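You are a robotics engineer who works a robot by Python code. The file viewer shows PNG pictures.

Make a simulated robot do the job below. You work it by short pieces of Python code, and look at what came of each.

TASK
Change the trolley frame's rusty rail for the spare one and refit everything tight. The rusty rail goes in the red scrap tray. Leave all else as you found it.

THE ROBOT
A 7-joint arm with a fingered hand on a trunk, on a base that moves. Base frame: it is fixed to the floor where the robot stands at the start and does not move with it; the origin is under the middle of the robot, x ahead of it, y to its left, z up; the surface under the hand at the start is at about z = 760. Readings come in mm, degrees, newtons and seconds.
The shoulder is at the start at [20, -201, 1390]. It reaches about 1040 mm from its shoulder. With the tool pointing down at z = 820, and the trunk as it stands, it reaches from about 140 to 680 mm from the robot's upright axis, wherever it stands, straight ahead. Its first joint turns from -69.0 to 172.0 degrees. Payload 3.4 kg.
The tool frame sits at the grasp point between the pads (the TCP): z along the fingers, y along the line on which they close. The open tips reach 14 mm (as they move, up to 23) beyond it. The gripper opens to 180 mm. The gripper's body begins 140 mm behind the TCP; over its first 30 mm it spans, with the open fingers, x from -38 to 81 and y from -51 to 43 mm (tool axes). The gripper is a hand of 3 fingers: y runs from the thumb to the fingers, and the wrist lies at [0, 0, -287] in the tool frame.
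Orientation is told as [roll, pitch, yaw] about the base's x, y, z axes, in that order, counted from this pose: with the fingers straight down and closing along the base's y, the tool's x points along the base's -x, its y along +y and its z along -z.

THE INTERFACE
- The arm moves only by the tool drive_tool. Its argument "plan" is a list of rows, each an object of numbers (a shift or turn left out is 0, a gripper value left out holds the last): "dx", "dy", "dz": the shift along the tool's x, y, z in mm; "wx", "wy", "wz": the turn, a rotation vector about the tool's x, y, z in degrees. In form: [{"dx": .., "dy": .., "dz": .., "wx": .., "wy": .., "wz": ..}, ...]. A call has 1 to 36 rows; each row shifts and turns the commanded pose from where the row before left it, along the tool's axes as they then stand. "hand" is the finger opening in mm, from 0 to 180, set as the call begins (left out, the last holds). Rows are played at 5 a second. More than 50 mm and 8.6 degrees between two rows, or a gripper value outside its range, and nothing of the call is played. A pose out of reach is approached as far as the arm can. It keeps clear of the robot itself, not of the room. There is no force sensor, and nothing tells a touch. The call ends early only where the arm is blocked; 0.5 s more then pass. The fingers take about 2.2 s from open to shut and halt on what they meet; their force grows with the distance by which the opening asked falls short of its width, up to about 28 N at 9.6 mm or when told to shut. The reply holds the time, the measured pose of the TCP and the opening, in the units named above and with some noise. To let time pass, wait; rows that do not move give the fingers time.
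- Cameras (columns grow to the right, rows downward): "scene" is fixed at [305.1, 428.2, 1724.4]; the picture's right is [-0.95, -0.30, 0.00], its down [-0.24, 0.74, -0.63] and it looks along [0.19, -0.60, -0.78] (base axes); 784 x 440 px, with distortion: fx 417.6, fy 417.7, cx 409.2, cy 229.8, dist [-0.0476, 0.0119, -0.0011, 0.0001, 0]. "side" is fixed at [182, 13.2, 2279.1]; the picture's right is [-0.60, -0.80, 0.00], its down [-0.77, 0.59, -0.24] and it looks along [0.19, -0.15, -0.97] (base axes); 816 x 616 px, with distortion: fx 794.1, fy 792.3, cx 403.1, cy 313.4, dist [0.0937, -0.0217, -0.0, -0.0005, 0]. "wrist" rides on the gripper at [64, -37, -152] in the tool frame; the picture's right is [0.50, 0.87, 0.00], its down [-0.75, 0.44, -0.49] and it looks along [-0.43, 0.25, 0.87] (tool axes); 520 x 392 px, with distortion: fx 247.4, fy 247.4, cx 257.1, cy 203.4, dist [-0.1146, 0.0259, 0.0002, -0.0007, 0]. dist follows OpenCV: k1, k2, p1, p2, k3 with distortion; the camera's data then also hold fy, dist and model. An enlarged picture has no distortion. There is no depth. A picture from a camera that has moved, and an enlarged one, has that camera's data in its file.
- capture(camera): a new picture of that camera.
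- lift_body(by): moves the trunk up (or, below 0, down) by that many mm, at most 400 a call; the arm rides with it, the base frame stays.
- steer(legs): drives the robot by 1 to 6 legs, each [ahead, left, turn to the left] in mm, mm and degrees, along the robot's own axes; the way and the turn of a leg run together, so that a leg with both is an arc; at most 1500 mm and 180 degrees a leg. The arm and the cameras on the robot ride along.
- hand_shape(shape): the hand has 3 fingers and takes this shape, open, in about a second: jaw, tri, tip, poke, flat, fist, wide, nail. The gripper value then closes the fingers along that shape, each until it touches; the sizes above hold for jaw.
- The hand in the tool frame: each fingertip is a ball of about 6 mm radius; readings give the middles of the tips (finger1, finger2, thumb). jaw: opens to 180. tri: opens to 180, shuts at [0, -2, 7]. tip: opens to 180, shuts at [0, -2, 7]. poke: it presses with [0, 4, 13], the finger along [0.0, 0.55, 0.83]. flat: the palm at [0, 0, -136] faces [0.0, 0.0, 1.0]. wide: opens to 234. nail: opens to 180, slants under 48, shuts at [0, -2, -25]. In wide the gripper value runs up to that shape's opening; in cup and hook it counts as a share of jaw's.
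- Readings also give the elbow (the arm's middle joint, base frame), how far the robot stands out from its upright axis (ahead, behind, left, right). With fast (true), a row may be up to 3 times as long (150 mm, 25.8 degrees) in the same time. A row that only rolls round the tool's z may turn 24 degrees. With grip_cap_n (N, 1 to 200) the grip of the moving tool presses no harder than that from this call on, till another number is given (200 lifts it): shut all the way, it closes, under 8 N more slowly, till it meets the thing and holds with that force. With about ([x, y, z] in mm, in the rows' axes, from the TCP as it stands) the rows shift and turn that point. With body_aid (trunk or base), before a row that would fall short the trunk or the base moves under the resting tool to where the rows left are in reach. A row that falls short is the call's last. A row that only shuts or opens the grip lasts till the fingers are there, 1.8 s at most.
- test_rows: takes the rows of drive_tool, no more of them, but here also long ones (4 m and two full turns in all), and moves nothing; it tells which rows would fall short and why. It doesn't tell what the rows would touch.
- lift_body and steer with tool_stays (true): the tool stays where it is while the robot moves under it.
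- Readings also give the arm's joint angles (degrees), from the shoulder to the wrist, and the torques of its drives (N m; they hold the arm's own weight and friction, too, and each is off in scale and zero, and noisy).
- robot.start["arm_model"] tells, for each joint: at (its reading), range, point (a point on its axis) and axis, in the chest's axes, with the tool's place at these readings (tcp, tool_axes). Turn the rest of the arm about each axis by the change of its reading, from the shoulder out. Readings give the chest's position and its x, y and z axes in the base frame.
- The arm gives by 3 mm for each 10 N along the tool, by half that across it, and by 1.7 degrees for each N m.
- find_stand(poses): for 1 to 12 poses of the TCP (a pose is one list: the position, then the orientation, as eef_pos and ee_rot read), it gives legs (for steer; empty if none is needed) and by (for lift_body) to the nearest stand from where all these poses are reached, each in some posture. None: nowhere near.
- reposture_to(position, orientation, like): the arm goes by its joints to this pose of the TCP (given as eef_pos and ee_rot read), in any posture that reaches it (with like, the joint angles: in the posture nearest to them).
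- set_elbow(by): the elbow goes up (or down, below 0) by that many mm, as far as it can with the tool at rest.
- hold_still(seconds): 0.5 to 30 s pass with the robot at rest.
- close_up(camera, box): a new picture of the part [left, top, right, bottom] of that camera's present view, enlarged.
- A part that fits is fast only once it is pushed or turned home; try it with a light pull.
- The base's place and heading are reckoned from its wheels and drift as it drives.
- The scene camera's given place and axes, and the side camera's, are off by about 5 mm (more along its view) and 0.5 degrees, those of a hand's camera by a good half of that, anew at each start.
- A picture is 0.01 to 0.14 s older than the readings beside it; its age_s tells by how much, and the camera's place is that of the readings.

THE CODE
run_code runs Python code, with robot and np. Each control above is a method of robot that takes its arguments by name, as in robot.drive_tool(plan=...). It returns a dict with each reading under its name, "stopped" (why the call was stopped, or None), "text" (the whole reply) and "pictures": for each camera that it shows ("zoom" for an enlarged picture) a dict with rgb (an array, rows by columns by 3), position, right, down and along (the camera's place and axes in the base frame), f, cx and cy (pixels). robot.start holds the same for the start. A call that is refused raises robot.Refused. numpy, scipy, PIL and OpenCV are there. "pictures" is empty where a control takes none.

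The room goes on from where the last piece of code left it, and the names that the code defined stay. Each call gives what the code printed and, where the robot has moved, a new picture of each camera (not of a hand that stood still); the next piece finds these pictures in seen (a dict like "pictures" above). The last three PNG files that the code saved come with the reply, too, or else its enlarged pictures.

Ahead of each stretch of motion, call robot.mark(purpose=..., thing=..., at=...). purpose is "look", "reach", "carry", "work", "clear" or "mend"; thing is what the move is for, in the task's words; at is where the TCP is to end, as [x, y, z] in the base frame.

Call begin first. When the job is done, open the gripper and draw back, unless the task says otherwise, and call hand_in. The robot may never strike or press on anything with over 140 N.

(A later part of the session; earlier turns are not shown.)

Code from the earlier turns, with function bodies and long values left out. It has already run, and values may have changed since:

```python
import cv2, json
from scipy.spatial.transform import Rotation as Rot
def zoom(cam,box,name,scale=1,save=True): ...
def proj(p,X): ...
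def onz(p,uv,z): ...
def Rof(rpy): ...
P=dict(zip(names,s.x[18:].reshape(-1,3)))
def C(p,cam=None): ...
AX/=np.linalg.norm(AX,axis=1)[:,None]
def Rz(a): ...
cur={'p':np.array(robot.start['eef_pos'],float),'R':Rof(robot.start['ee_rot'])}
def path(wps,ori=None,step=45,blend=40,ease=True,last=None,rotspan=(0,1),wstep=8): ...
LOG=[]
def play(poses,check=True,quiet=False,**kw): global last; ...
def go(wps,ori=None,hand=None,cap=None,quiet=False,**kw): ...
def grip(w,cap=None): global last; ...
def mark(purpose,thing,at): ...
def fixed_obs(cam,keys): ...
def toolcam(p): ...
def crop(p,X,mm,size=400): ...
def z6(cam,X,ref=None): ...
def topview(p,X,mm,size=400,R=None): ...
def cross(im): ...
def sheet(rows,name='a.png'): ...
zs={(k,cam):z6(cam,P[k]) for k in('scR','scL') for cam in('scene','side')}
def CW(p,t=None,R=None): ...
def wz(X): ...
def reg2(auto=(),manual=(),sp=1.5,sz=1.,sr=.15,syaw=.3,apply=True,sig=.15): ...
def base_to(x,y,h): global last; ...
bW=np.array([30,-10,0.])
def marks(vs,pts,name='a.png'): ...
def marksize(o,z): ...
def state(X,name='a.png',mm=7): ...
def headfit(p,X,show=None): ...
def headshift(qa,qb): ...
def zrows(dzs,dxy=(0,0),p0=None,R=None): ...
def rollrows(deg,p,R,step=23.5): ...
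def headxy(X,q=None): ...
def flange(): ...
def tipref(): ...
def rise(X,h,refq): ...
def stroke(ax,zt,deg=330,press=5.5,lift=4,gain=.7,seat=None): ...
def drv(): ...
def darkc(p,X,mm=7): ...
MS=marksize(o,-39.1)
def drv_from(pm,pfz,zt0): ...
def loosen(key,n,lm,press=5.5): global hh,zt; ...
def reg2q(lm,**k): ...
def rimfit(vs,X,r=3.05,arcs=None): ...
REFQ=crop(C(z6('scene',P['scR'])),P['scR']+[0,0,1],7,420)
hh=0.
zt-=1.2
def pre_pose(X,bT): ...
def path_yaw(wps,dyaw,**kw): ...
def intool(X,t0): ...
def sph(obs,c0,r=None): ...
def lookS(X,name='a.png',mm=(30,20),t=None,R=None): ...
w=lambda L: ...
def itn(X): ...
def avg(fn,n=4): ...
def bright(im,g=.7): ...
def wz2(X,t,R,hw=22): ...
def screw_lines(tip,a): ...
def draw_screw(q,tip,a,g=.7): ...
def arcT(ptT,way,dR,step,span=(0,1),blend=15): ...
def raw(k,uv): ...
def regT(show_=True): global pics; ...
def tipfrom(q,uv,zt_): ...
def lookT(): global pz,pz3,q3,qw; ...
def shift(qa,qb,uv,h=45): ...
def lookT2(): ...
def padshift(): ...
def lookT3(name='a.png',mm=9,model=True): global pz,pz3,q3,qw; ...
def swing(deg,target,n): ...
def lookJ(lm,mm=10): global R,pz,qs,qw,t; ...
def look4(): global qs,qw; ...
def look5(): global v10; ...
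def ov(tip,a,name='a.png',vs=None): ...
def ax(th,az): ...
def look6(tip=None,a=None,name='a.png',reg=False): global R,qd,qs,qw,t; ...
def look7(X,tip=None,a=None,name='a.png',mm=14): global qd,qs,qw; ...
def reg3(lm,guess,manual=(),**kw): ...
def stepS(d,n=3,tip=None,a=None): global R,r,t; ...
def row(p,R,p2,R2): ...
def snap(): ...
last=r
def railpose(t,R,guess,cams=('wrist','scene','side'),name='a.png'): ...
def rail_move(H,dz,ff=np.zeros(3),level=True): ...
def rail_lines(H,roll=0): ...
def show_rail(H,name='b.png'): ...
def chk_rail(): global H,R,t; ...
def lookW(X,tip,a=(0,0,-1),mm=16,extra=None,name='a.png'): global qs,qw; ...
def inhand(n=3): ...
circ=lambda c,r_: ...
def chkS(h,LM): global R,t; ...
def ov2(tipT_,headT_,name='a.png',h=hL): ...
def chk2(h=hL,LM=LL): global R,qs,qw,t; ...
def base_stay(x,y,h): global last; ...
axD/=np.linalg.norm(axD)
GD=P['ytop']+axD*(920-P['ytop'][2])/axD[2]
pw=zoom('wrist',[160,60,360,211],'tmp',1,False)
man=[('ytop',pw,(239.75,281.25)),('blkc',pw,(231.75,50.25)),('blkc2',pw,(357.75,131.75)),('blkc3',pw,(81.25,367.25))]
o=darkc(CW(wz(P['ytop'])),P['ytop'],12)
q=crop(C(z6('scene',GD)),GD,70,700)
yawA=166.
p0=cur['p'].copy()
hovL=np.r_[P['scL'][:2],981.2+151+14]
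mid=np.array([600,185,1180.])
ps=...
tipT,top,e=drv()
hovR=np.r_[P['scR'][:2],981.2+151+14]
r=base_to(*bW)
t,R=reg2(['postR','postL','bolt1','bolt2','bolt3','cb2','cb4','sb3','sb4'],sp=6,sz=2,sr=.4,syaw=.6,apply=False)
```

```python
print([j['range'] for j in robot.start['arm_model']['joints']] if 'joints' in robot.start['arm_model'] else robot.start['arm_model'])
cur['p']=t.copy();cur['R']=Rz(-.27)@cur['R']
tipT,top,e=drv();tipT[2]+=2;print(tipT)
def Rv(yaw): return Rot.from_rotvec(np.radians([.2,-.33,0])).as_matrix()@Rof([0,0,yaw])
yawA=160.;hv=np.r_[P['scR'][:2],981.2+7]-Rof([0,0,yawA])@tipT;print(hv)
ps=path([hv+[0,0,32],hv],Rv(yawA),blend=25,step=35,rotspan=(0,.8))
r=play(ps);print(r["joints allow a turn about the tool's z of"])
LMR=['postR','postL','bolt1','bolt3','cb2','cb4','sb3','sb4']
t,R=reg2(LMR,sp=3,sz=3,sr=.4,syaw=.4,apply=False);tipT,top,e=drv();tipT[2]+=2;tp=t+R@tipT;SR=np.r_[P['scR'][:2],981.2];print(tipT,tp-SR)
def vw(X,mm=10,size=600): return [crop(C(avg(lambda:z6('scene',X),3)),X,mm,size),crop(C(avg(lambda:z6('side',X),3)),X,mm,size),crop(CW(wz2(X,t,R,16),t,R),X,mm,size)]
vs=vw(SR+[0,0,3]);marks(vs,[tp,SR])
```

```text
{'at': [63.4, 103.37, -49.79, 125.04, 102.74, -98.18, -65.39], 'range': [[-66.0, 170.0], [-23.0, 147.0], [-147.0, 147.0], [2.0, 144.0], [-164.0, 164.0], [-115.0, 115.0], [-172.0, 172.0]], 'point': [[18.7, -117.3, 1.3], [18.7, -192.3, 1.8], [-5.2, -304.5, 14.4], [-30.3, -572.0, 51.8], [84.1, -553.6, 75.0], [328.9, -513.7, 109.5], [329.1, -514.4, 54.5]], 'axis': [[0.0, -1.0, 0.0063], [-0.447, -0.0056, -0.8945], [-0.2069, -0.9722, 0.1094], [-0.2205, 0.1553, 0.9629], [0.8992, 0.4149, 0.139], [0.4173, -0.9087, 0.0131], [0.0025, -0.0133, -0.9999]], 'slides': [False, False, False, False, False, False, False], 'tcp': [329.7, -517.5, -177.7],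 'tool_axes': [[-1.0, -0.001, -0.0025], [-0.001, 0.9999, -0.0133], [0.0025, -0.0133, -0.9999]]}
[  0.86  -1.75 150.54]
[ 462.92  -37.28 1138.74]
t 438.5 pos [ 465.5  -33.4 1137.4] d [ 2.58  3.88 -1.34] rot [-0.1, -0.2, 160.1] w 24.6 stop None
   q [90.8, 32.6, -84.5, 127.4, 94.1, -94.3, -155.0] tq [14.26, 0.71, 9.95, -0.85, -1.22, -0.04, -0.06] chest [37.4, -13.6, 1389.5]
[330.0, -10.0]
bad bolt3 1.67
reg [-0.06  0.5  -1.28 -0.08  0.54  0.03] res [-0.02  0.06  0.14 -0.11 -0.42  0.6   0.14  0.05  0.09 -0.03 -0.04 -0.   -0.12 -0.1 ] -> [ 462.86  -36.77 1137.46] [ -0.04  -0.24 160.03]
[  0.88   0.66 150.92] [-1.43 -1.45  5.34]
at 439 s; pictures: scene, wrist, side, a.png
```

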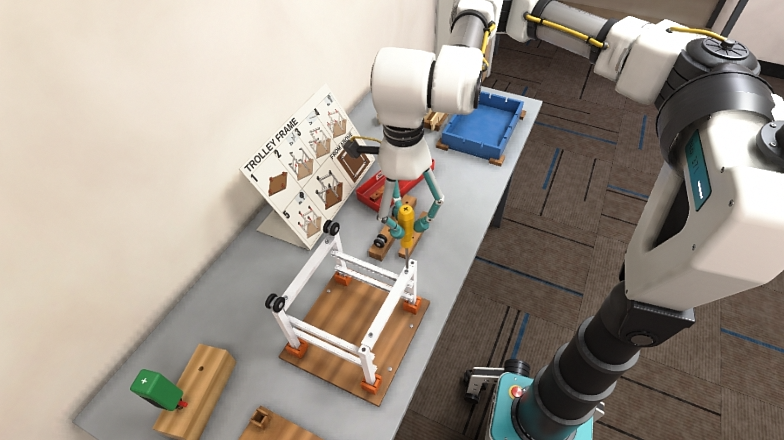

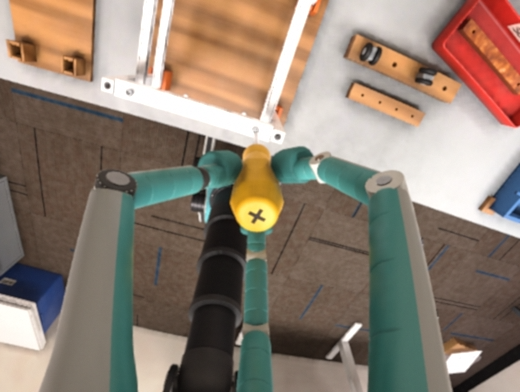

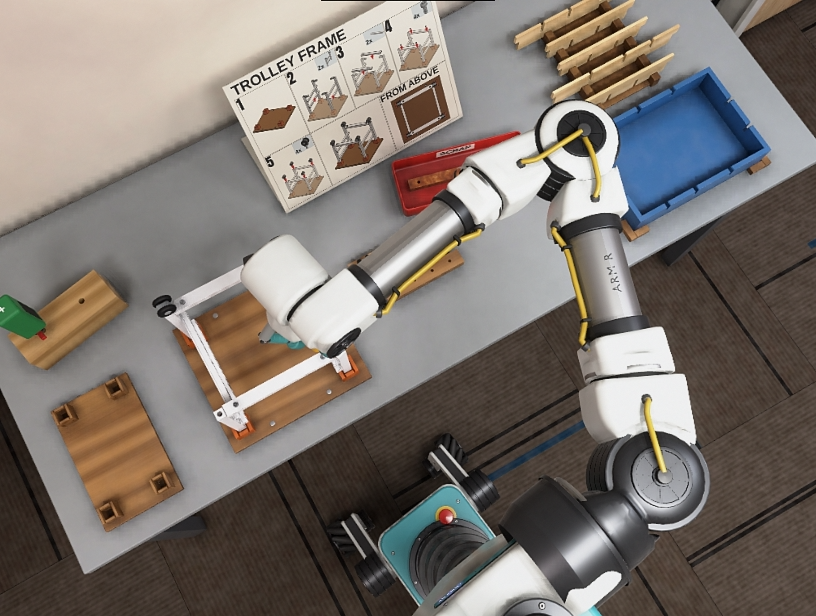

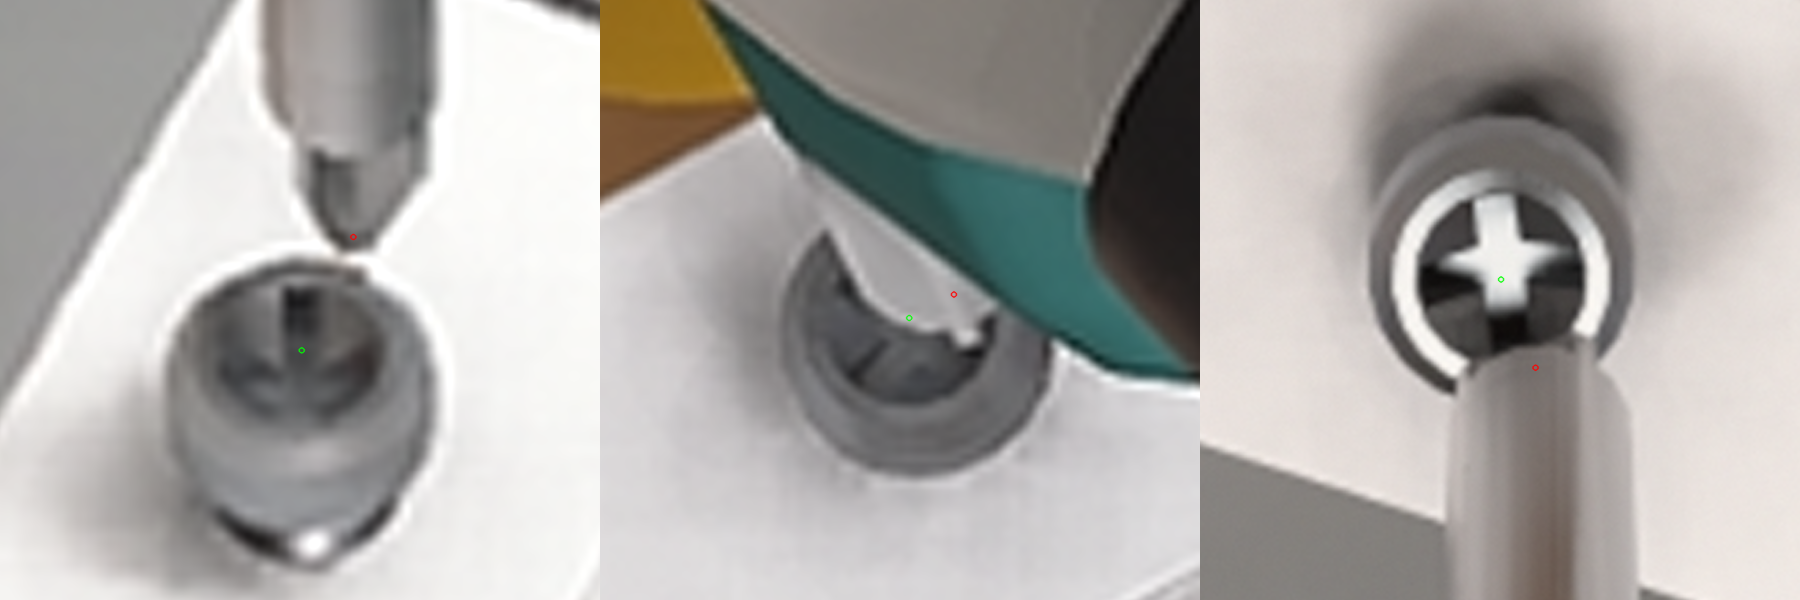

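```python
def tighten(X,n,lm,press=5.5,deg=325,gain=-.65,stop=True):
    global hh,zt,t,R
    qs=[]
    for i in range(n):
        tipT,top,e=drv();tipT[2]+=2;t,R=reg2q(lm,sp=3,sz=3,sr=.4,syaw=.4);tp=t+R@tipT
        if e>.15 or np.linalg.norm(tipT[:2])>7: print('tip?',tipT,e);break
        off=t-cur['p'];ax=X-off*.7;seat=(cur['p']+(X-tp)-ax)*[1,1,0]
        stroke(ax,zt,deg=-deg,seat=seat,press=press,gain=gain,lift=5);hn,res_,q=rise(X,hh+gain,REFQ);qs.append(q)
        print(i,'tip',tipT,'hand',(t-X)[2].round(1),'seat',seat[:2],'head',round(hn,2),res_,last['time'],last['joint angles'][6],last['gripper_width']);d=hn-hh;zt+=d;hh=hn
        if stop and not -1.2<d<-.35: print('check');break
    return qs
REFQ=crop(C(avg(lambda:z6('scene',SR),4)),SR+[0,0,1],7,420);hh=0.
zt=981.2-2.5+151.2-(t-cur['p'])[2]-.3;print(zt)
LMR=['postR','postL','cb2','cb4','sb3','sb4']
mark('work','tighten the right screw',[SR[0],SR[1],zt-5])
qs=tighten(SR,1,LMR)
t,R=reg2q(LMR,sp=3,sz=3,sr=.4,syaw=.4);vs=vw(SR+[0,0,1]);marks(vs,[SR+[0,0,hh],SR]);sheet([[REFQ['rgb'],qs[0]['rgb']]],'b.png')
```

```text
1130.8776409514367
0 tip [  0.87   0.65 150.76] hand 156.1 seat [-0.16  0.43] head -0.61 [-0.03  0.  ] 447.0 -154.9 25.5
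at 447 s; pictures: scene, wrist, side, a.png, b.png
```

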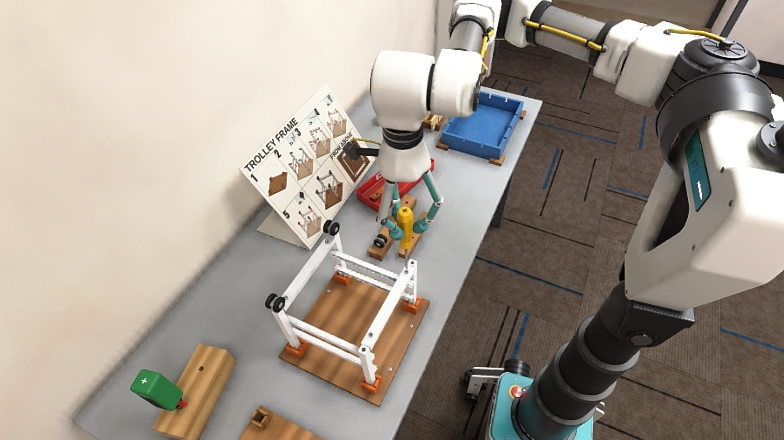

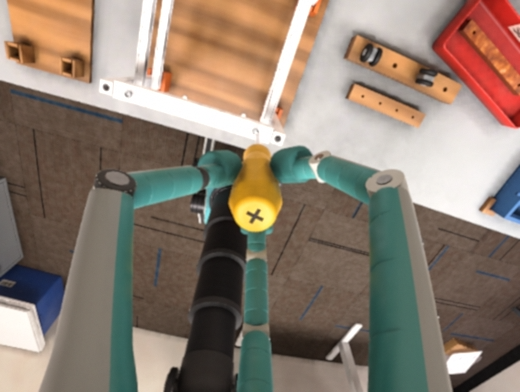

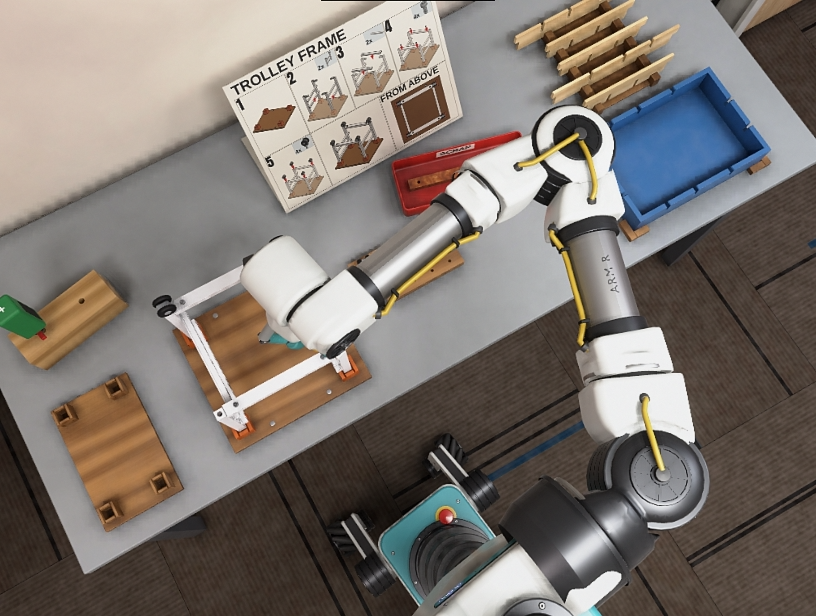

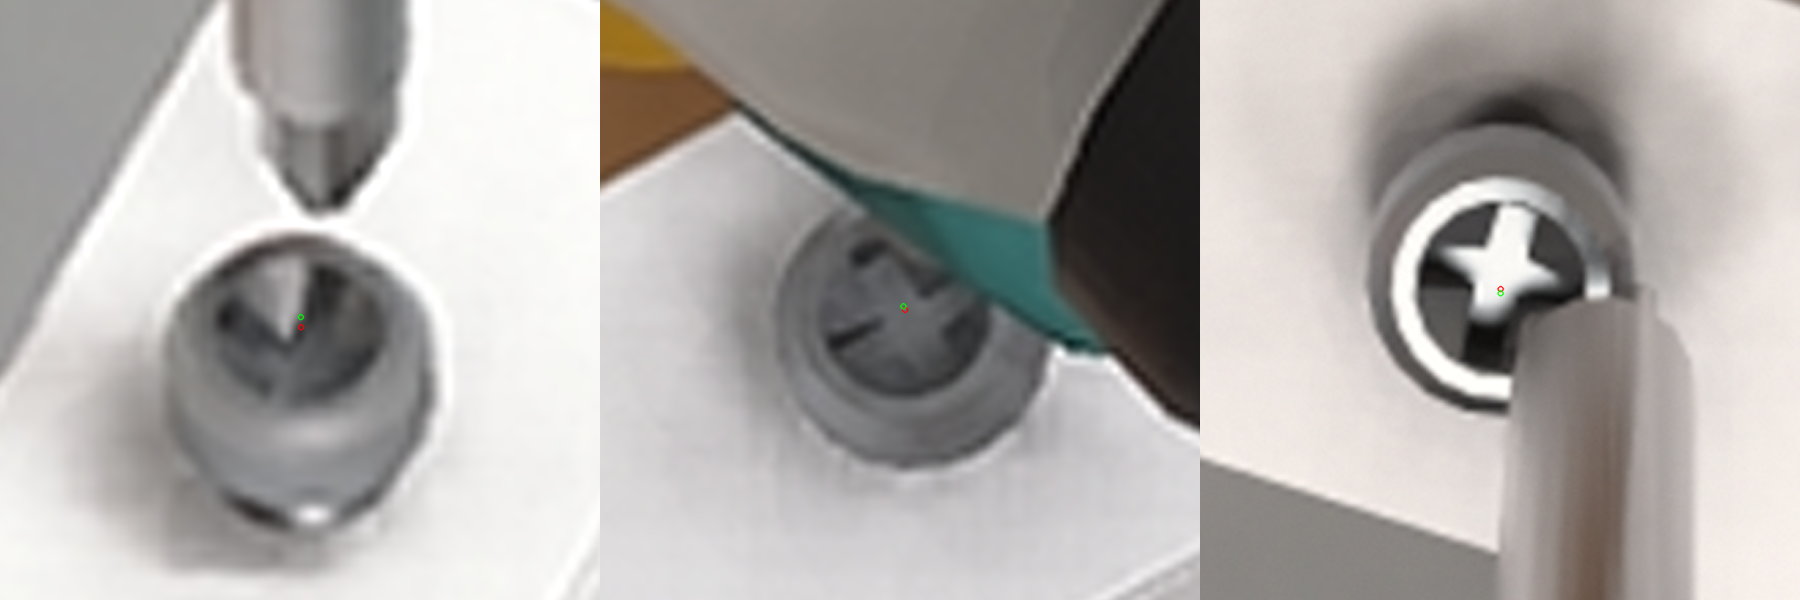

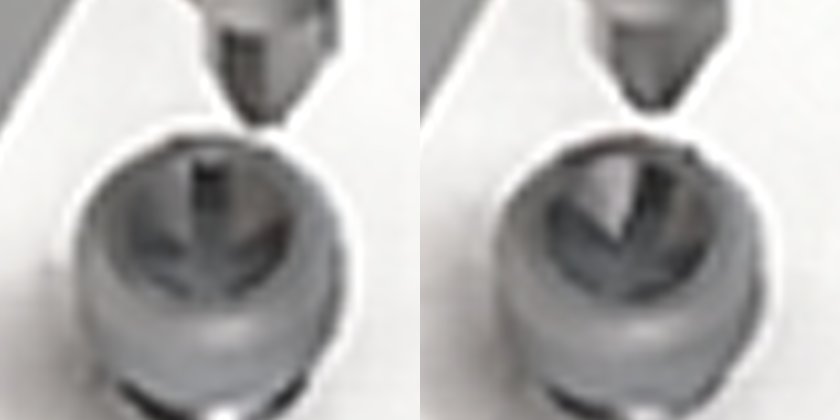

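```python
def tighten(X,n,lm,press=5.5,deg=325,gain=-.65,stop=True):
    global hh,zt,t,R
    qs=[]
    for i in range(n):
        ds=[drv() for _ in range(2)];tipT=np.mean([d[0] for d in ds],0);e=max(d[2] for d in ds);tipT[2]+=2;t,R=reg2q(lm,sp=3,sz=3,sr=.4,syaw=.4);tp=t+R@tipT
        if e>.15 or np.linalg.norm(tipT[:2])>7: print('tip?',tipT,e);break
        off=t-cur['p'];ax=X-off*.7;seat=(cur['p']+(X-tp)-ax)*[1,1,0];zt=X[2]+hh-2.5+tipT[2]-off[2]-.3
        stroke(ax,zt,deg=-deg,seat=seat,press=press,gain=gain,lift=4);hn,res_,q=rise(X,hh+gain,REFQ);qs.append(q)
        print(i,'tip',tipT,'off',off,'zt',round(zt,1),'seat',seat[:2],'head',round(hn,2),res_,last['time'],last['joint angles'][6],last['gripper_width']);d=hn-hh;hh=hn
        if stop and not -1.2<d<-.35: print('check');break
    return qs
qs=tighten(SR,4,LMR)
t,R=reg2q(LMR,sp=3,sz=3,sr=.4,syaw=.4);vs=vw(SR+[0,0,hh]);marks(vs,[SR+[0,0,hh],SR]);sheet([[q['rgb'] for q in qs]],'b.png')
```

```text
0 tip [  1.66   2.55 150.07] off [-0.84  0.01 -1.78] zt 1129.6 seat [-0.46  2.89] head -1.18 [ 0.08 -0.  ] 455.5 -155.0 25.4
1 tip [  1.14   2.92 149.93] off [ 0.07  0.38 -1.04] zt 1128.2 seat [0.2  2.74] head -1.84 [ 0.07 -0.  ] 464.2 -154.7 25.2
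2 tip [  1.62   1.88 149.77] off [-1.21  0.62 -1.56] zt 1127.9 seat [-0.21  2.06] head -2.51 [ 0.09 -0.  ] 472.6 -155.0 24.8
3 tip [  1.78   4.37 149.5 ] off [-1.04 -0.01 -1.91] zt 1127.3 seat [0.33 4.71] head -3.16 [ 0.08 -0.  ] 481.2 -154.8 24.9
at 481 s; pictures: scene, wrist, side, a.png, b.png
```

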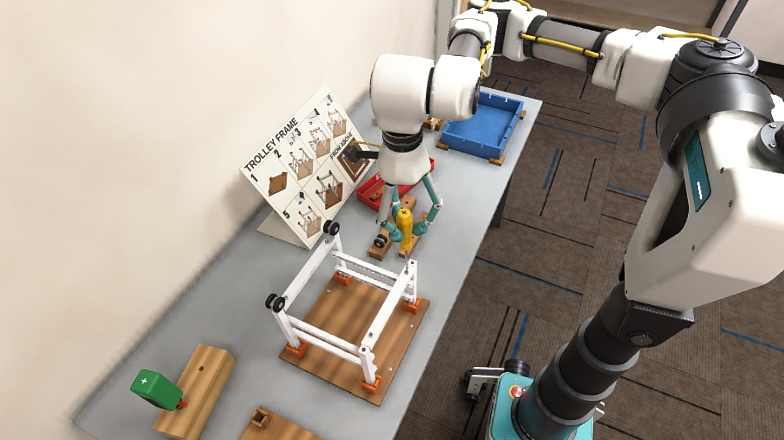

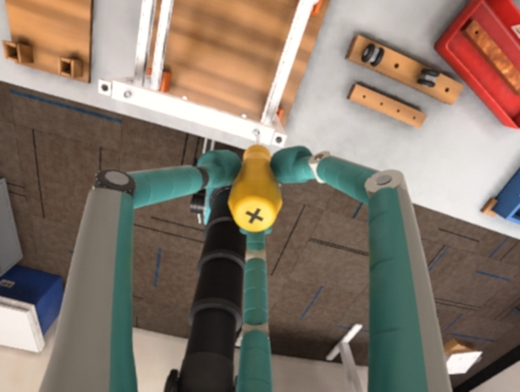

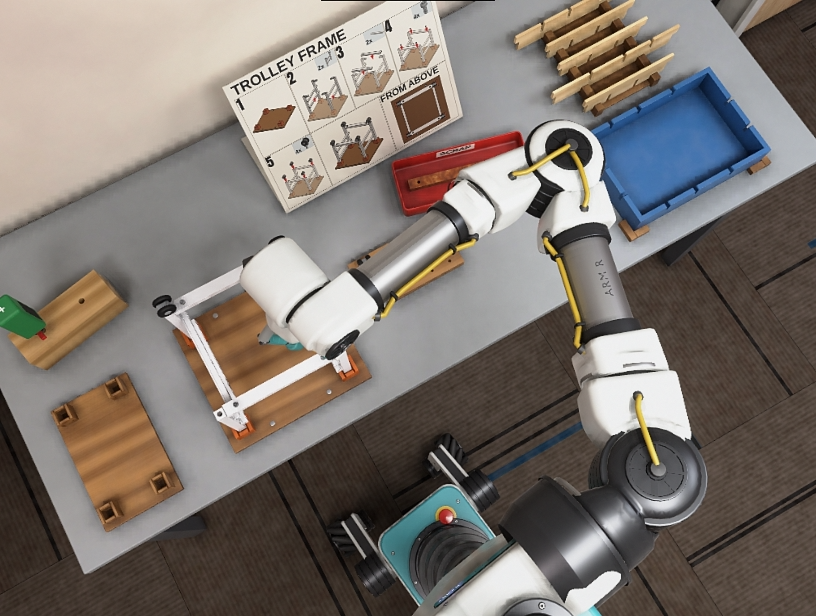

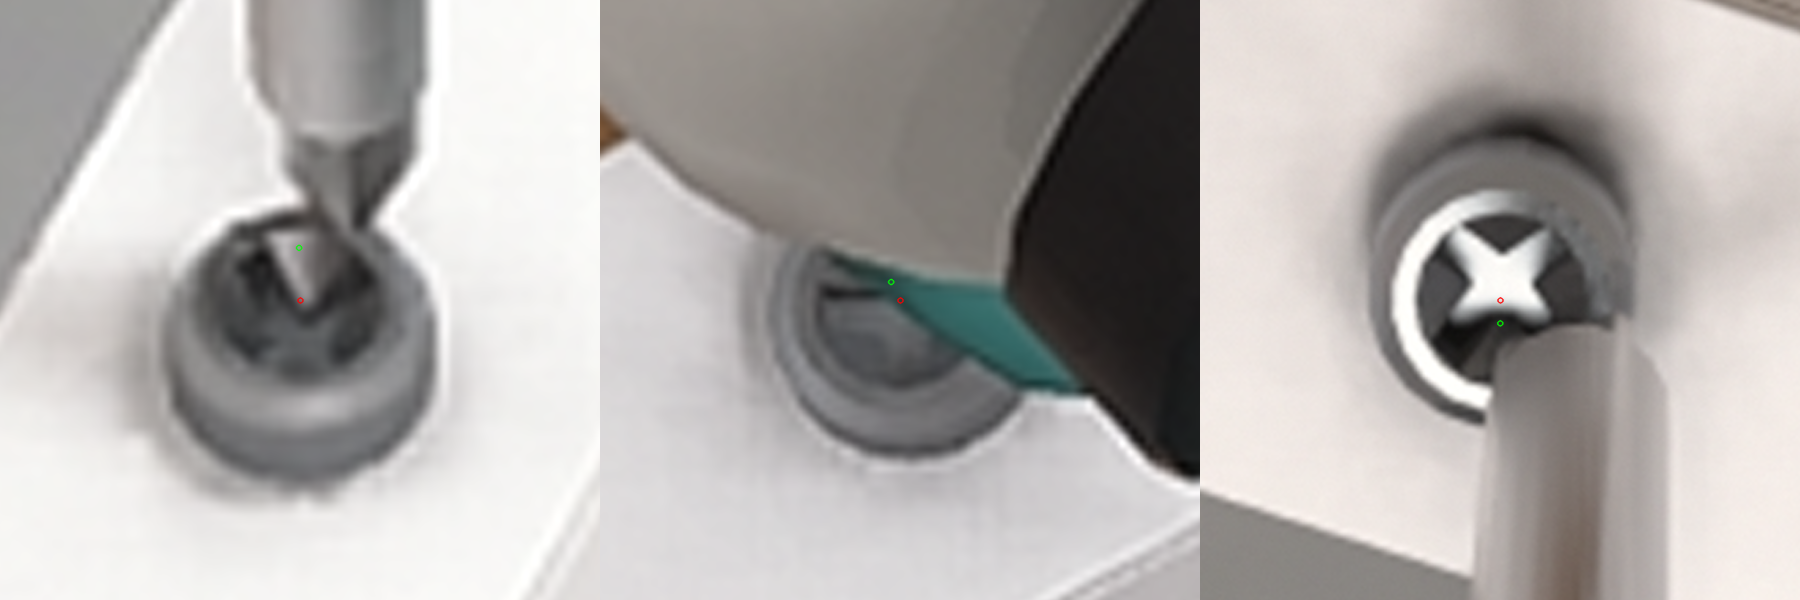

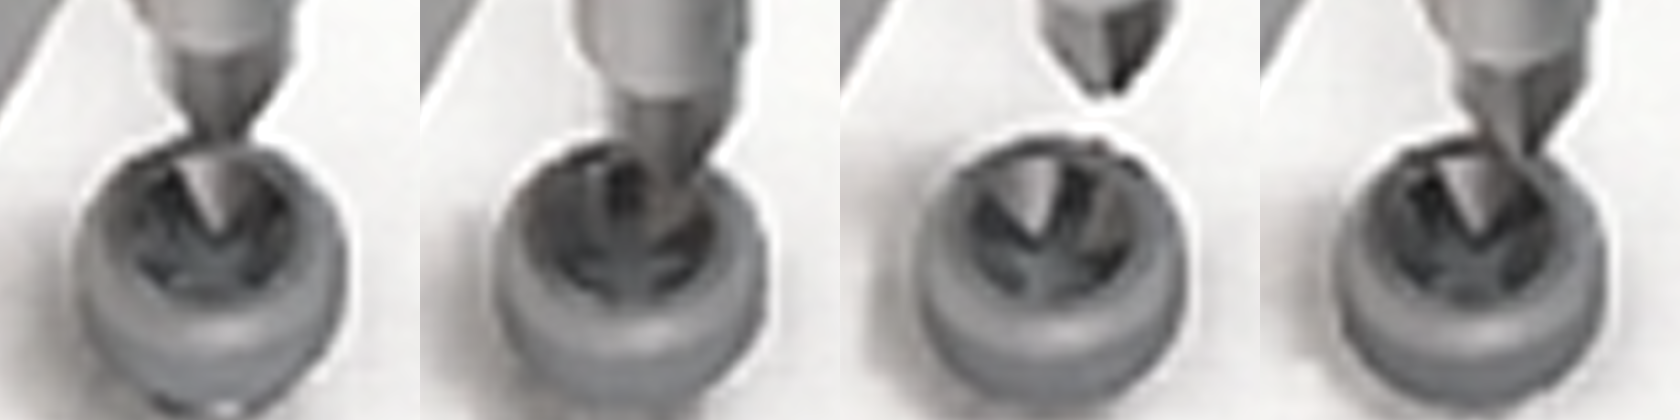

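```python
qs=tighten(SR,1,LMR,press=7)
t,R=reg2q(LMR,sp=3,sz=3,sr=.4,syaw=.4);vs=vw(SR+[0,0,hh]);marks(vs,[SR+[0,0,hh],SR]);print([l['joint torques'][6] for l in LOG[-12:]])
```

```text
0 tip [  0.83   3.18 149.34] off [-1.11  0.7  -1.5 ] zt 1126.1 seat [0.74 3.04] head -3.84 [ 0.09 -0.  ] 489.8 -155.0 25.0
[-0.01, -0.03, 0.03, -0.04, 0.01, -0.06, 0.03, -0.05, 0.03, -0.05, 0.03, -0.07]
at 490 s; pictures: scene, wrist, side, a.png
```

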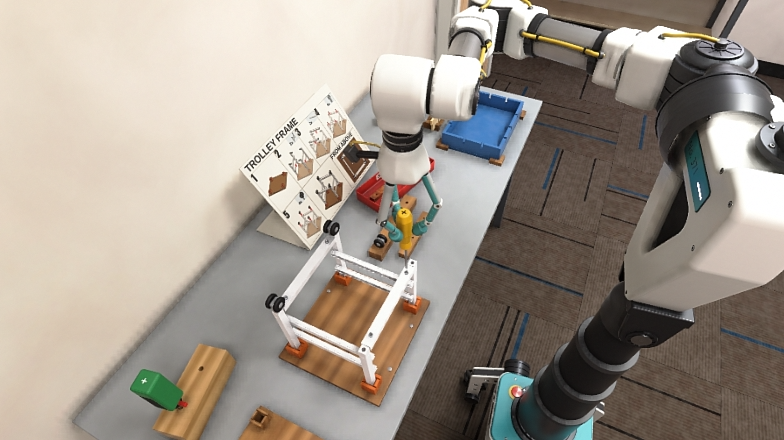

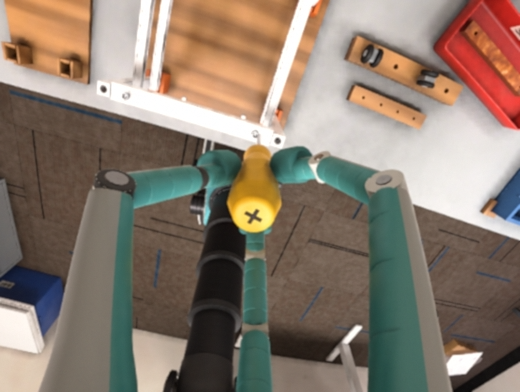

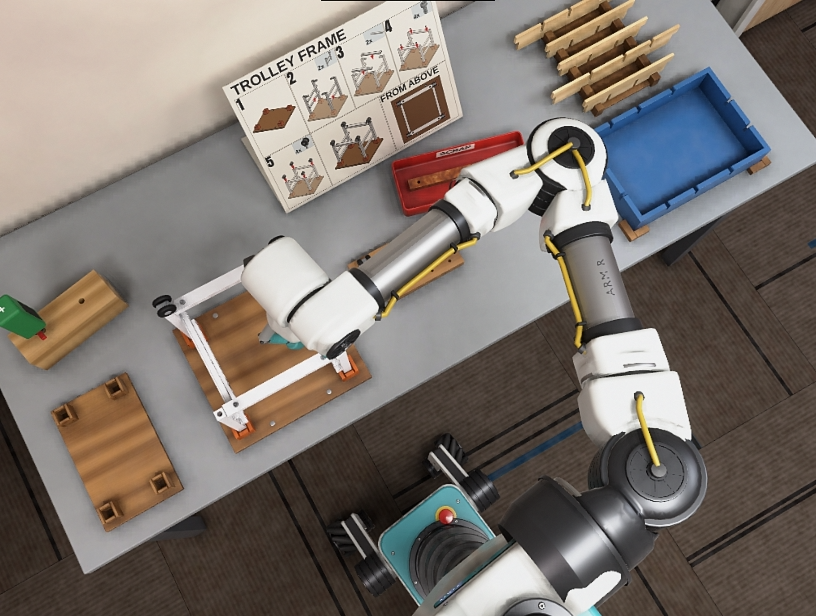

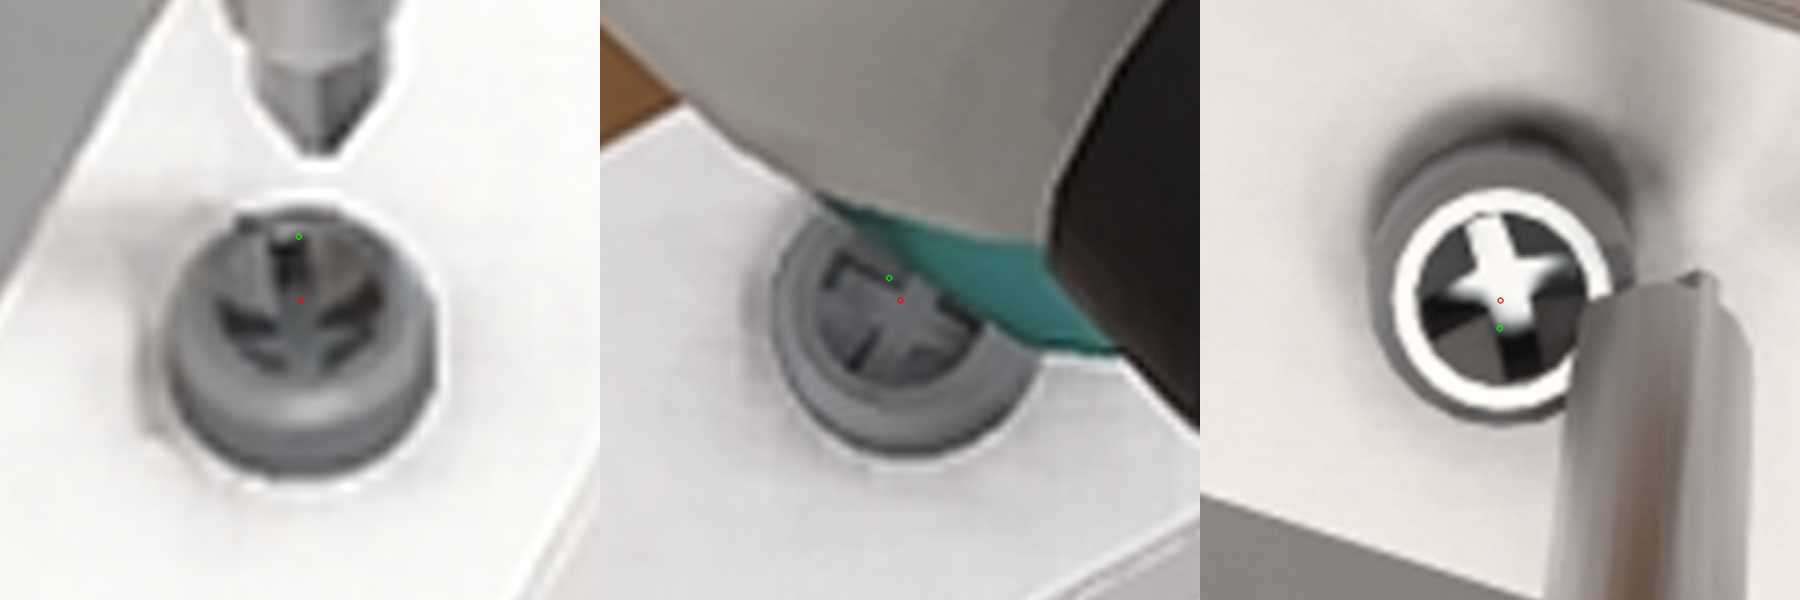

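```python
print([(l['time'],l['joint torques'][6],l['joint angles'][6]) for l in LOG if abs(l['joint torques'][6])>.1])
def seat_in(X,lm,press):
    global zt,t,R,AX
    ds=[drv() for _ in range(2)];tipT=np.mean([d[0] for d in ds],0);tipT[2]+=2;t,R=reg2q(lm,sp=3,sz=3,sr=.4,syaw=.4);tp=t+R@tipT
    off=t-cur['p'];ax=X-off*.7;seat=(cur['p']+(X-tp)-ax)*[1,1,0];zt=X[2]+hh-2.5+tipT[2]-off[2]-.3;print('tip',tipT,'seat',seat,'zt',zt)
    R_=cur['R'];A=np.r_[ax[:2],0];z=lambda v:np.array([0,0,v]);AX=A
    return [(A+seat+z(zt+2.5),R_),(A+seat+z(zt),R_),(A+seat*.6+z(zt-3),R_),(A+z(zt-press*.65),R_),(A+z(zt-press),R_)]
def markang():
    o=darkc(toolcam(zoom('wrist',[212,183,298,248],'tmp',1,False)),np.array([2,-1,-44.]),12);sz=marksize(o,-39.1);zt_=-153.63+114.53*MS/sz
    Q=np.array([onz(o[0],u,zt_) for u in o[2]]);c=Q.mean(0);Q-=c;return round(np.degrees(np.angle(((Q[:,0]+1j*Q[:,1])**4).sum()))/4,1),c.round(1)
def rep(tag):
    print(tag,'t',last['time'],'q7',last['joint angles'][6],'tq7',last['joint torques'][6],'dz',round(last['eef_pos'][2]-cur['p'][2],1),'mark',markang(),'w',last['gripper_width'],last['stopped'])
    return crop(C(z6('scene',XC)),XC+[0,0,2],8,300)['rgb']
XC=SR+[0,0,-4];print(markang())
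ps=seat_in(SR,LMR,11);ps+=rollrows(-70,*ps[-1]);play(ps,quiet=True);ims=[rep('70')]
tot=70
while tot<300 and abs(last['joint torques'][6])<.12:
    play(rollrows(-40,cur['p'],cur['R']),quiet=True);tot+=40;ims.append(rep(tot))
sheet([ims[-6:]])
```

```text
[(287.1, -0.11, 82.9)]
(np.float64(0.1), array([  2.1,  -1.8, -43.6]))
tip [  1.58   4.21 148.93] seat [-0.31  4.42  0.  ] zt 1124.914935335403
70 t 492.2 q7 -85.3 tq7 0.01 dz 8.4 mark (np.float64(-3.3), array([  2.5,   1. , -45.5])) w 27.9 None
110 t 493.2 q7 -45.7 tq7 0.01 dz 8.4 mark (np.float64(-3.5), array([  2. ,   1.7, -45.2])) w 27.9 None
150 t 494.2 q7 -5.5 tq7 0.0 dz 8.4 mark (np.float64(-4.3), array([  2.5,   2.3, -45.1])) w 27.9 None
190 t 495.2 q7 34.4 tq7 0.03 dz 8.3 mark (np.float64(-4.8), array([  3.3,   2.1, -45.5])) w 28.0 None
230 t 496.2 q7 74.5 tq7 0.0 dz 8.2 mark (np.float64(-4.8), array([  3.9,   2. , -45.9])) w 27.9 None
270 t 497.4 q7 114.8 tq7 0.03 dz 8.1 mark (np.float64(-7.5), array([  5.3,   1.2, -46.6])) w 27.8 None
310 t 498.4 q7 154.2 tq7 0.02 dz 7.3 mark (np.float64(-9.4), array([  5.6,   0.9, -46.8])) w 28.1 None
at 498 s; pictures: scene, wrist, side, a.png
```

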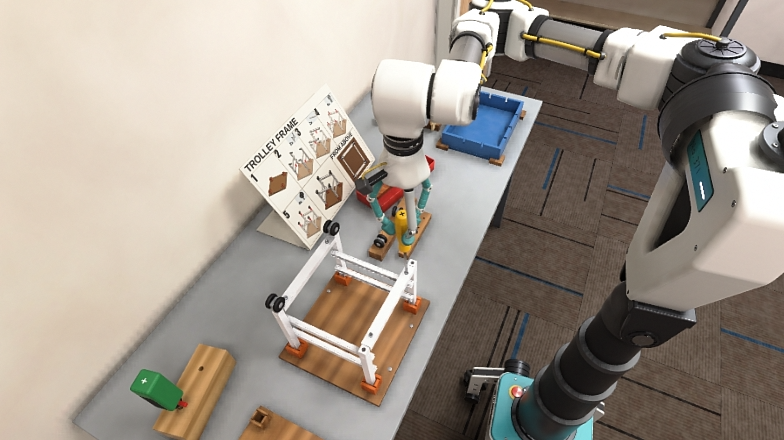

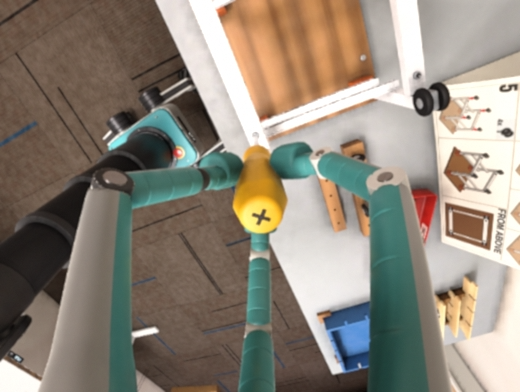

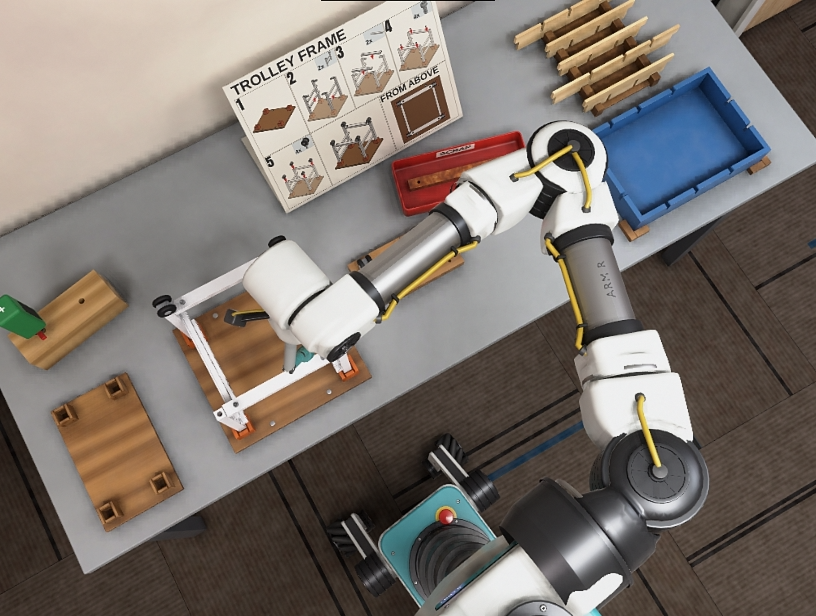

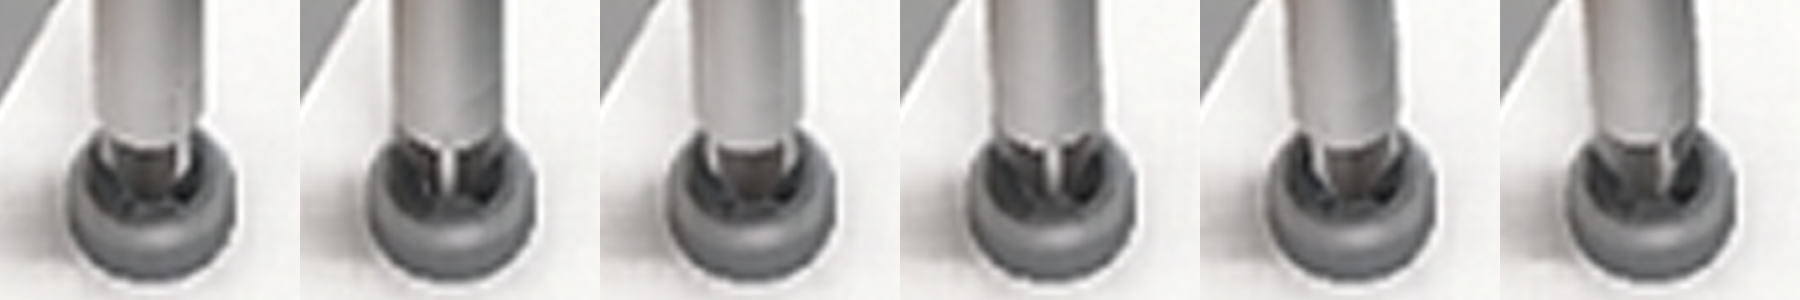

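```python
def lowedge(im,c0=150,w=25,y0=265,y1=296):
    g=im[:,c0-w:c0+w].astype(float).mean((1,2));s=g[y0:y1];m=(s.min()+s[-3:].mean())/2;k=np.nonzero(s<m)[0].max();return y0+k+(m-s[k])/(s[k+1]-s[k])
q=crop(C(z6('scene',XC)),XC+[0,0,2],8,300);pxmm=(proj(q,XC)-proj(q,XC+[0,0,1]))[1]
print(pxmm,[round(lowedge(im)/pxmm,2) for im in ims])
q0=crop(C(zs['scR','scene']),XC+[0,0,2],8,300);qa=crop(C(avg(lambda:z6('scene',XC),6)),XC+[0,0,2],8,300)
print(rise(SR,-4.2,REFQ)[:2])
big=lambda p:crop(C(p),XC+[0,0,0],8,560)['rgb']
sheet([[big(zs['scR','scene']),big(avg(lambda:z6('scene',XC),6)),crop(C(avg(lambda:z6('scene',P['scFR']),6)),P['scFR'],8,560)['rgb']]])
```

```text
10.356788625073477 [np.float64(27.26), np.float64(27.24), np.float64(27.23), np.float64(27.23), np.float64(27.22), np.float64(27.23), np.float64(27.22)]
(np.float64(-3.9747143612793994), array([ 0.09, -0.  ]))
at 498 s; pictures: a.png
```

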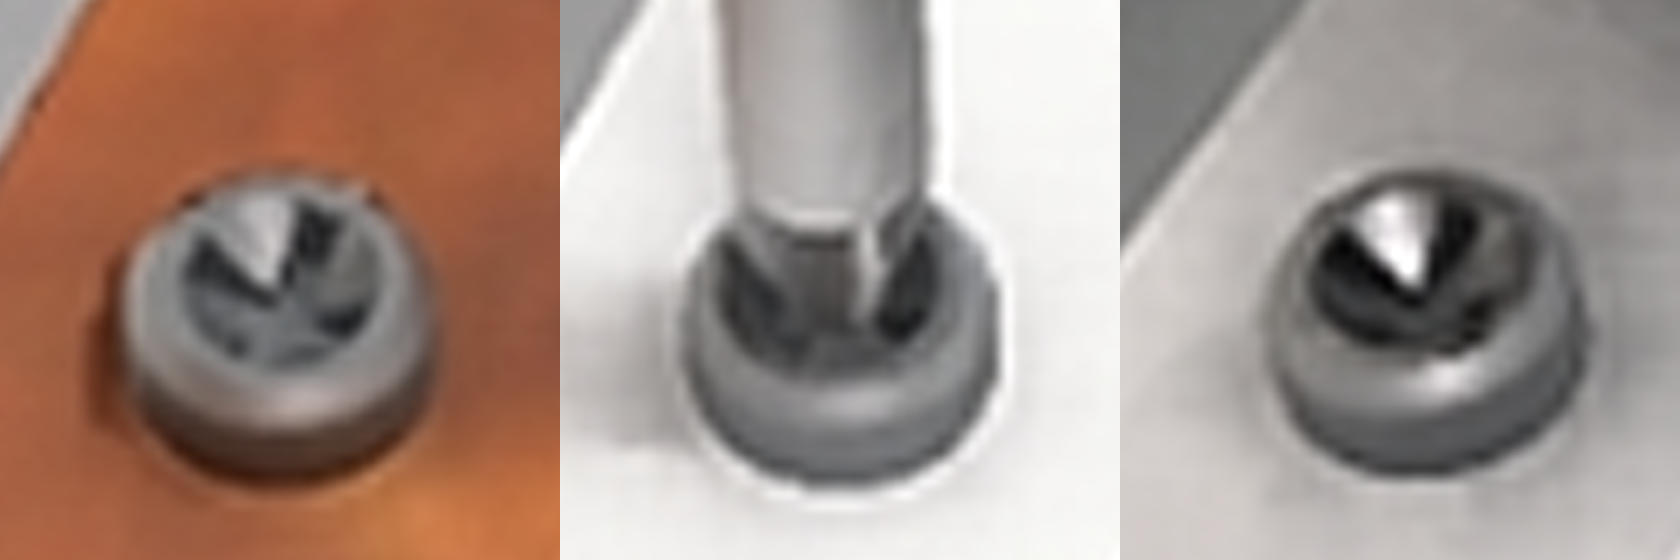

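```python
vprev=vs;p0=cur['p'].copy();mark('clear','the screwdriver from the right screw',p0+[0,0,19])
play([(p0+[0,0,z],cur['R']) for z in(5,12,19)])
t,R=reg2q(['postR','postL','bolt1','bolt3','bolt2','sb2'],sp=3,sz=3,sr=.4,syaw=.4)
XC=SR+[0,0,-4];vs=vw(XC);print(rise(SR,-4,REFQ)[:2])
sheet([[topview(q,XC-[0,0,.7],6,450) for q in (vprev[0],vs[0],vprev[2],vs[2])]])
print(drv())
```

```text
t 499.6 pos [ 467.   -31.4 1131.8] d [ 2.67  4.41 -1.11] rot [-0.2, -0.1, -149.7] w 27.5 stop None
   q [83.9, 31.5, -78.3, 127.2, 91.0, -100.0, 154.9] tq [14.85, 0.02, 10.3, -0.72, -1.02, -0.12, -0.06] chest [38.2, -13.2, 1388.7]
(np.float64(-3.721333738544727), array([ 0.12, -0.  ]))
(array([ -1.22,  -0.26, 144.99]), array([  5.21,   1.07, -45.28]), 0.030102833659595873)
at 500 s; pictures: scene, wrist, side, a.png
```

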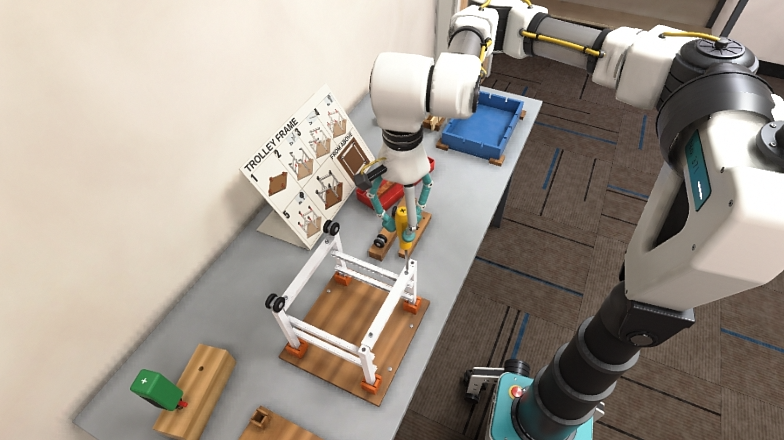

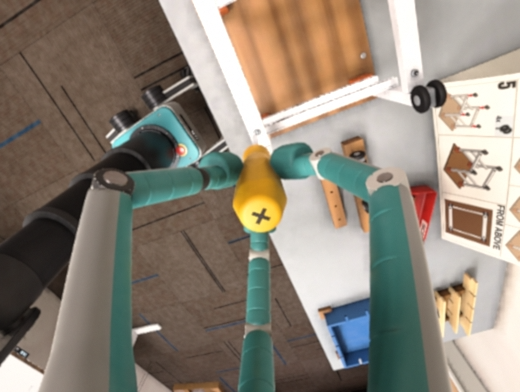

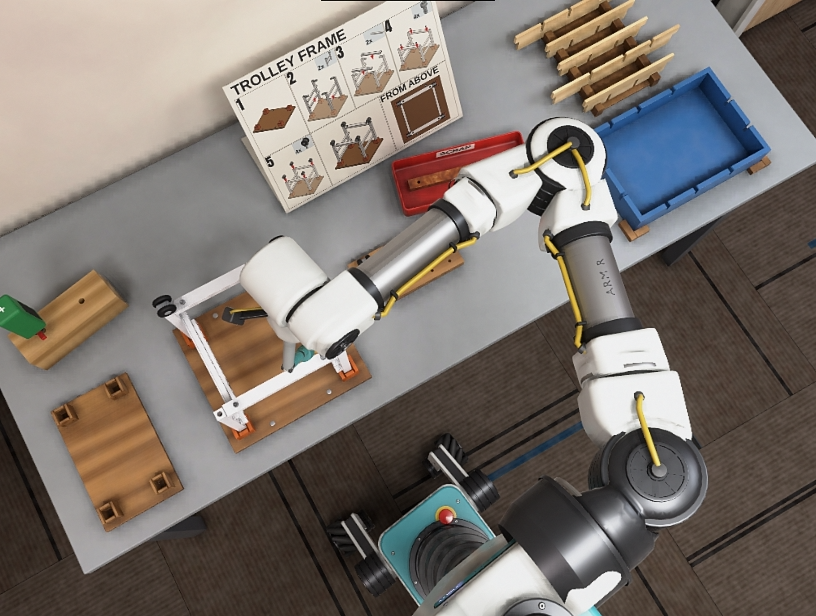

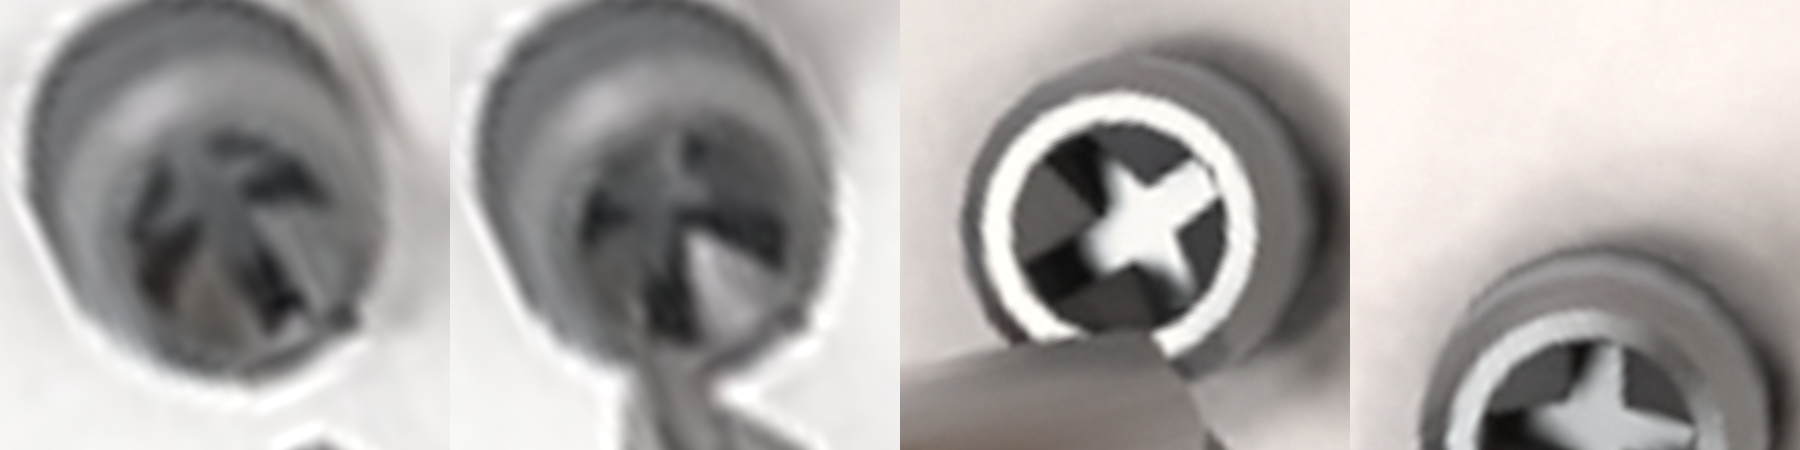

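```python
big=[cv2.resize(bright(im[110:260,75:225],.7),(450,450),interpolation=cv2.INTER_CUBIC) for im in ims]
fin=cv2.resize(bright(crop(C(avg(lambda:z6('scene',XC),4)),XC+[0,0,2],8,300)['rgb'][110:260,75:225],.7),(450,450),interpolation=cv2.INTER_CUBIC)
sheet([big[:4],big[4:]+[fin]])
nw=fixed_obs('scene',['postL','postR','bolt1','bolt3']);print()
for k,p,uv in nw: print(k,onz(C(p),uv,P[k][2])-P[k])
```

```text
postL scene [ 0.2 -0.5] 0.12; postR scene [-0.2 -0.2] 0.12; bolt1 scene [ 0.3 -0.1] 0.22; bolt3 scene [0.3 0.4] 0.25; 
postL [ 0.   -0.11  0.  ]
postR [0.06 0.02 0.  ]
bolt1 [-0.14  0.02  0.  ]
bolt3 [-0.17  0.21  0.  ]
at 500 s; pictures: a.png
```

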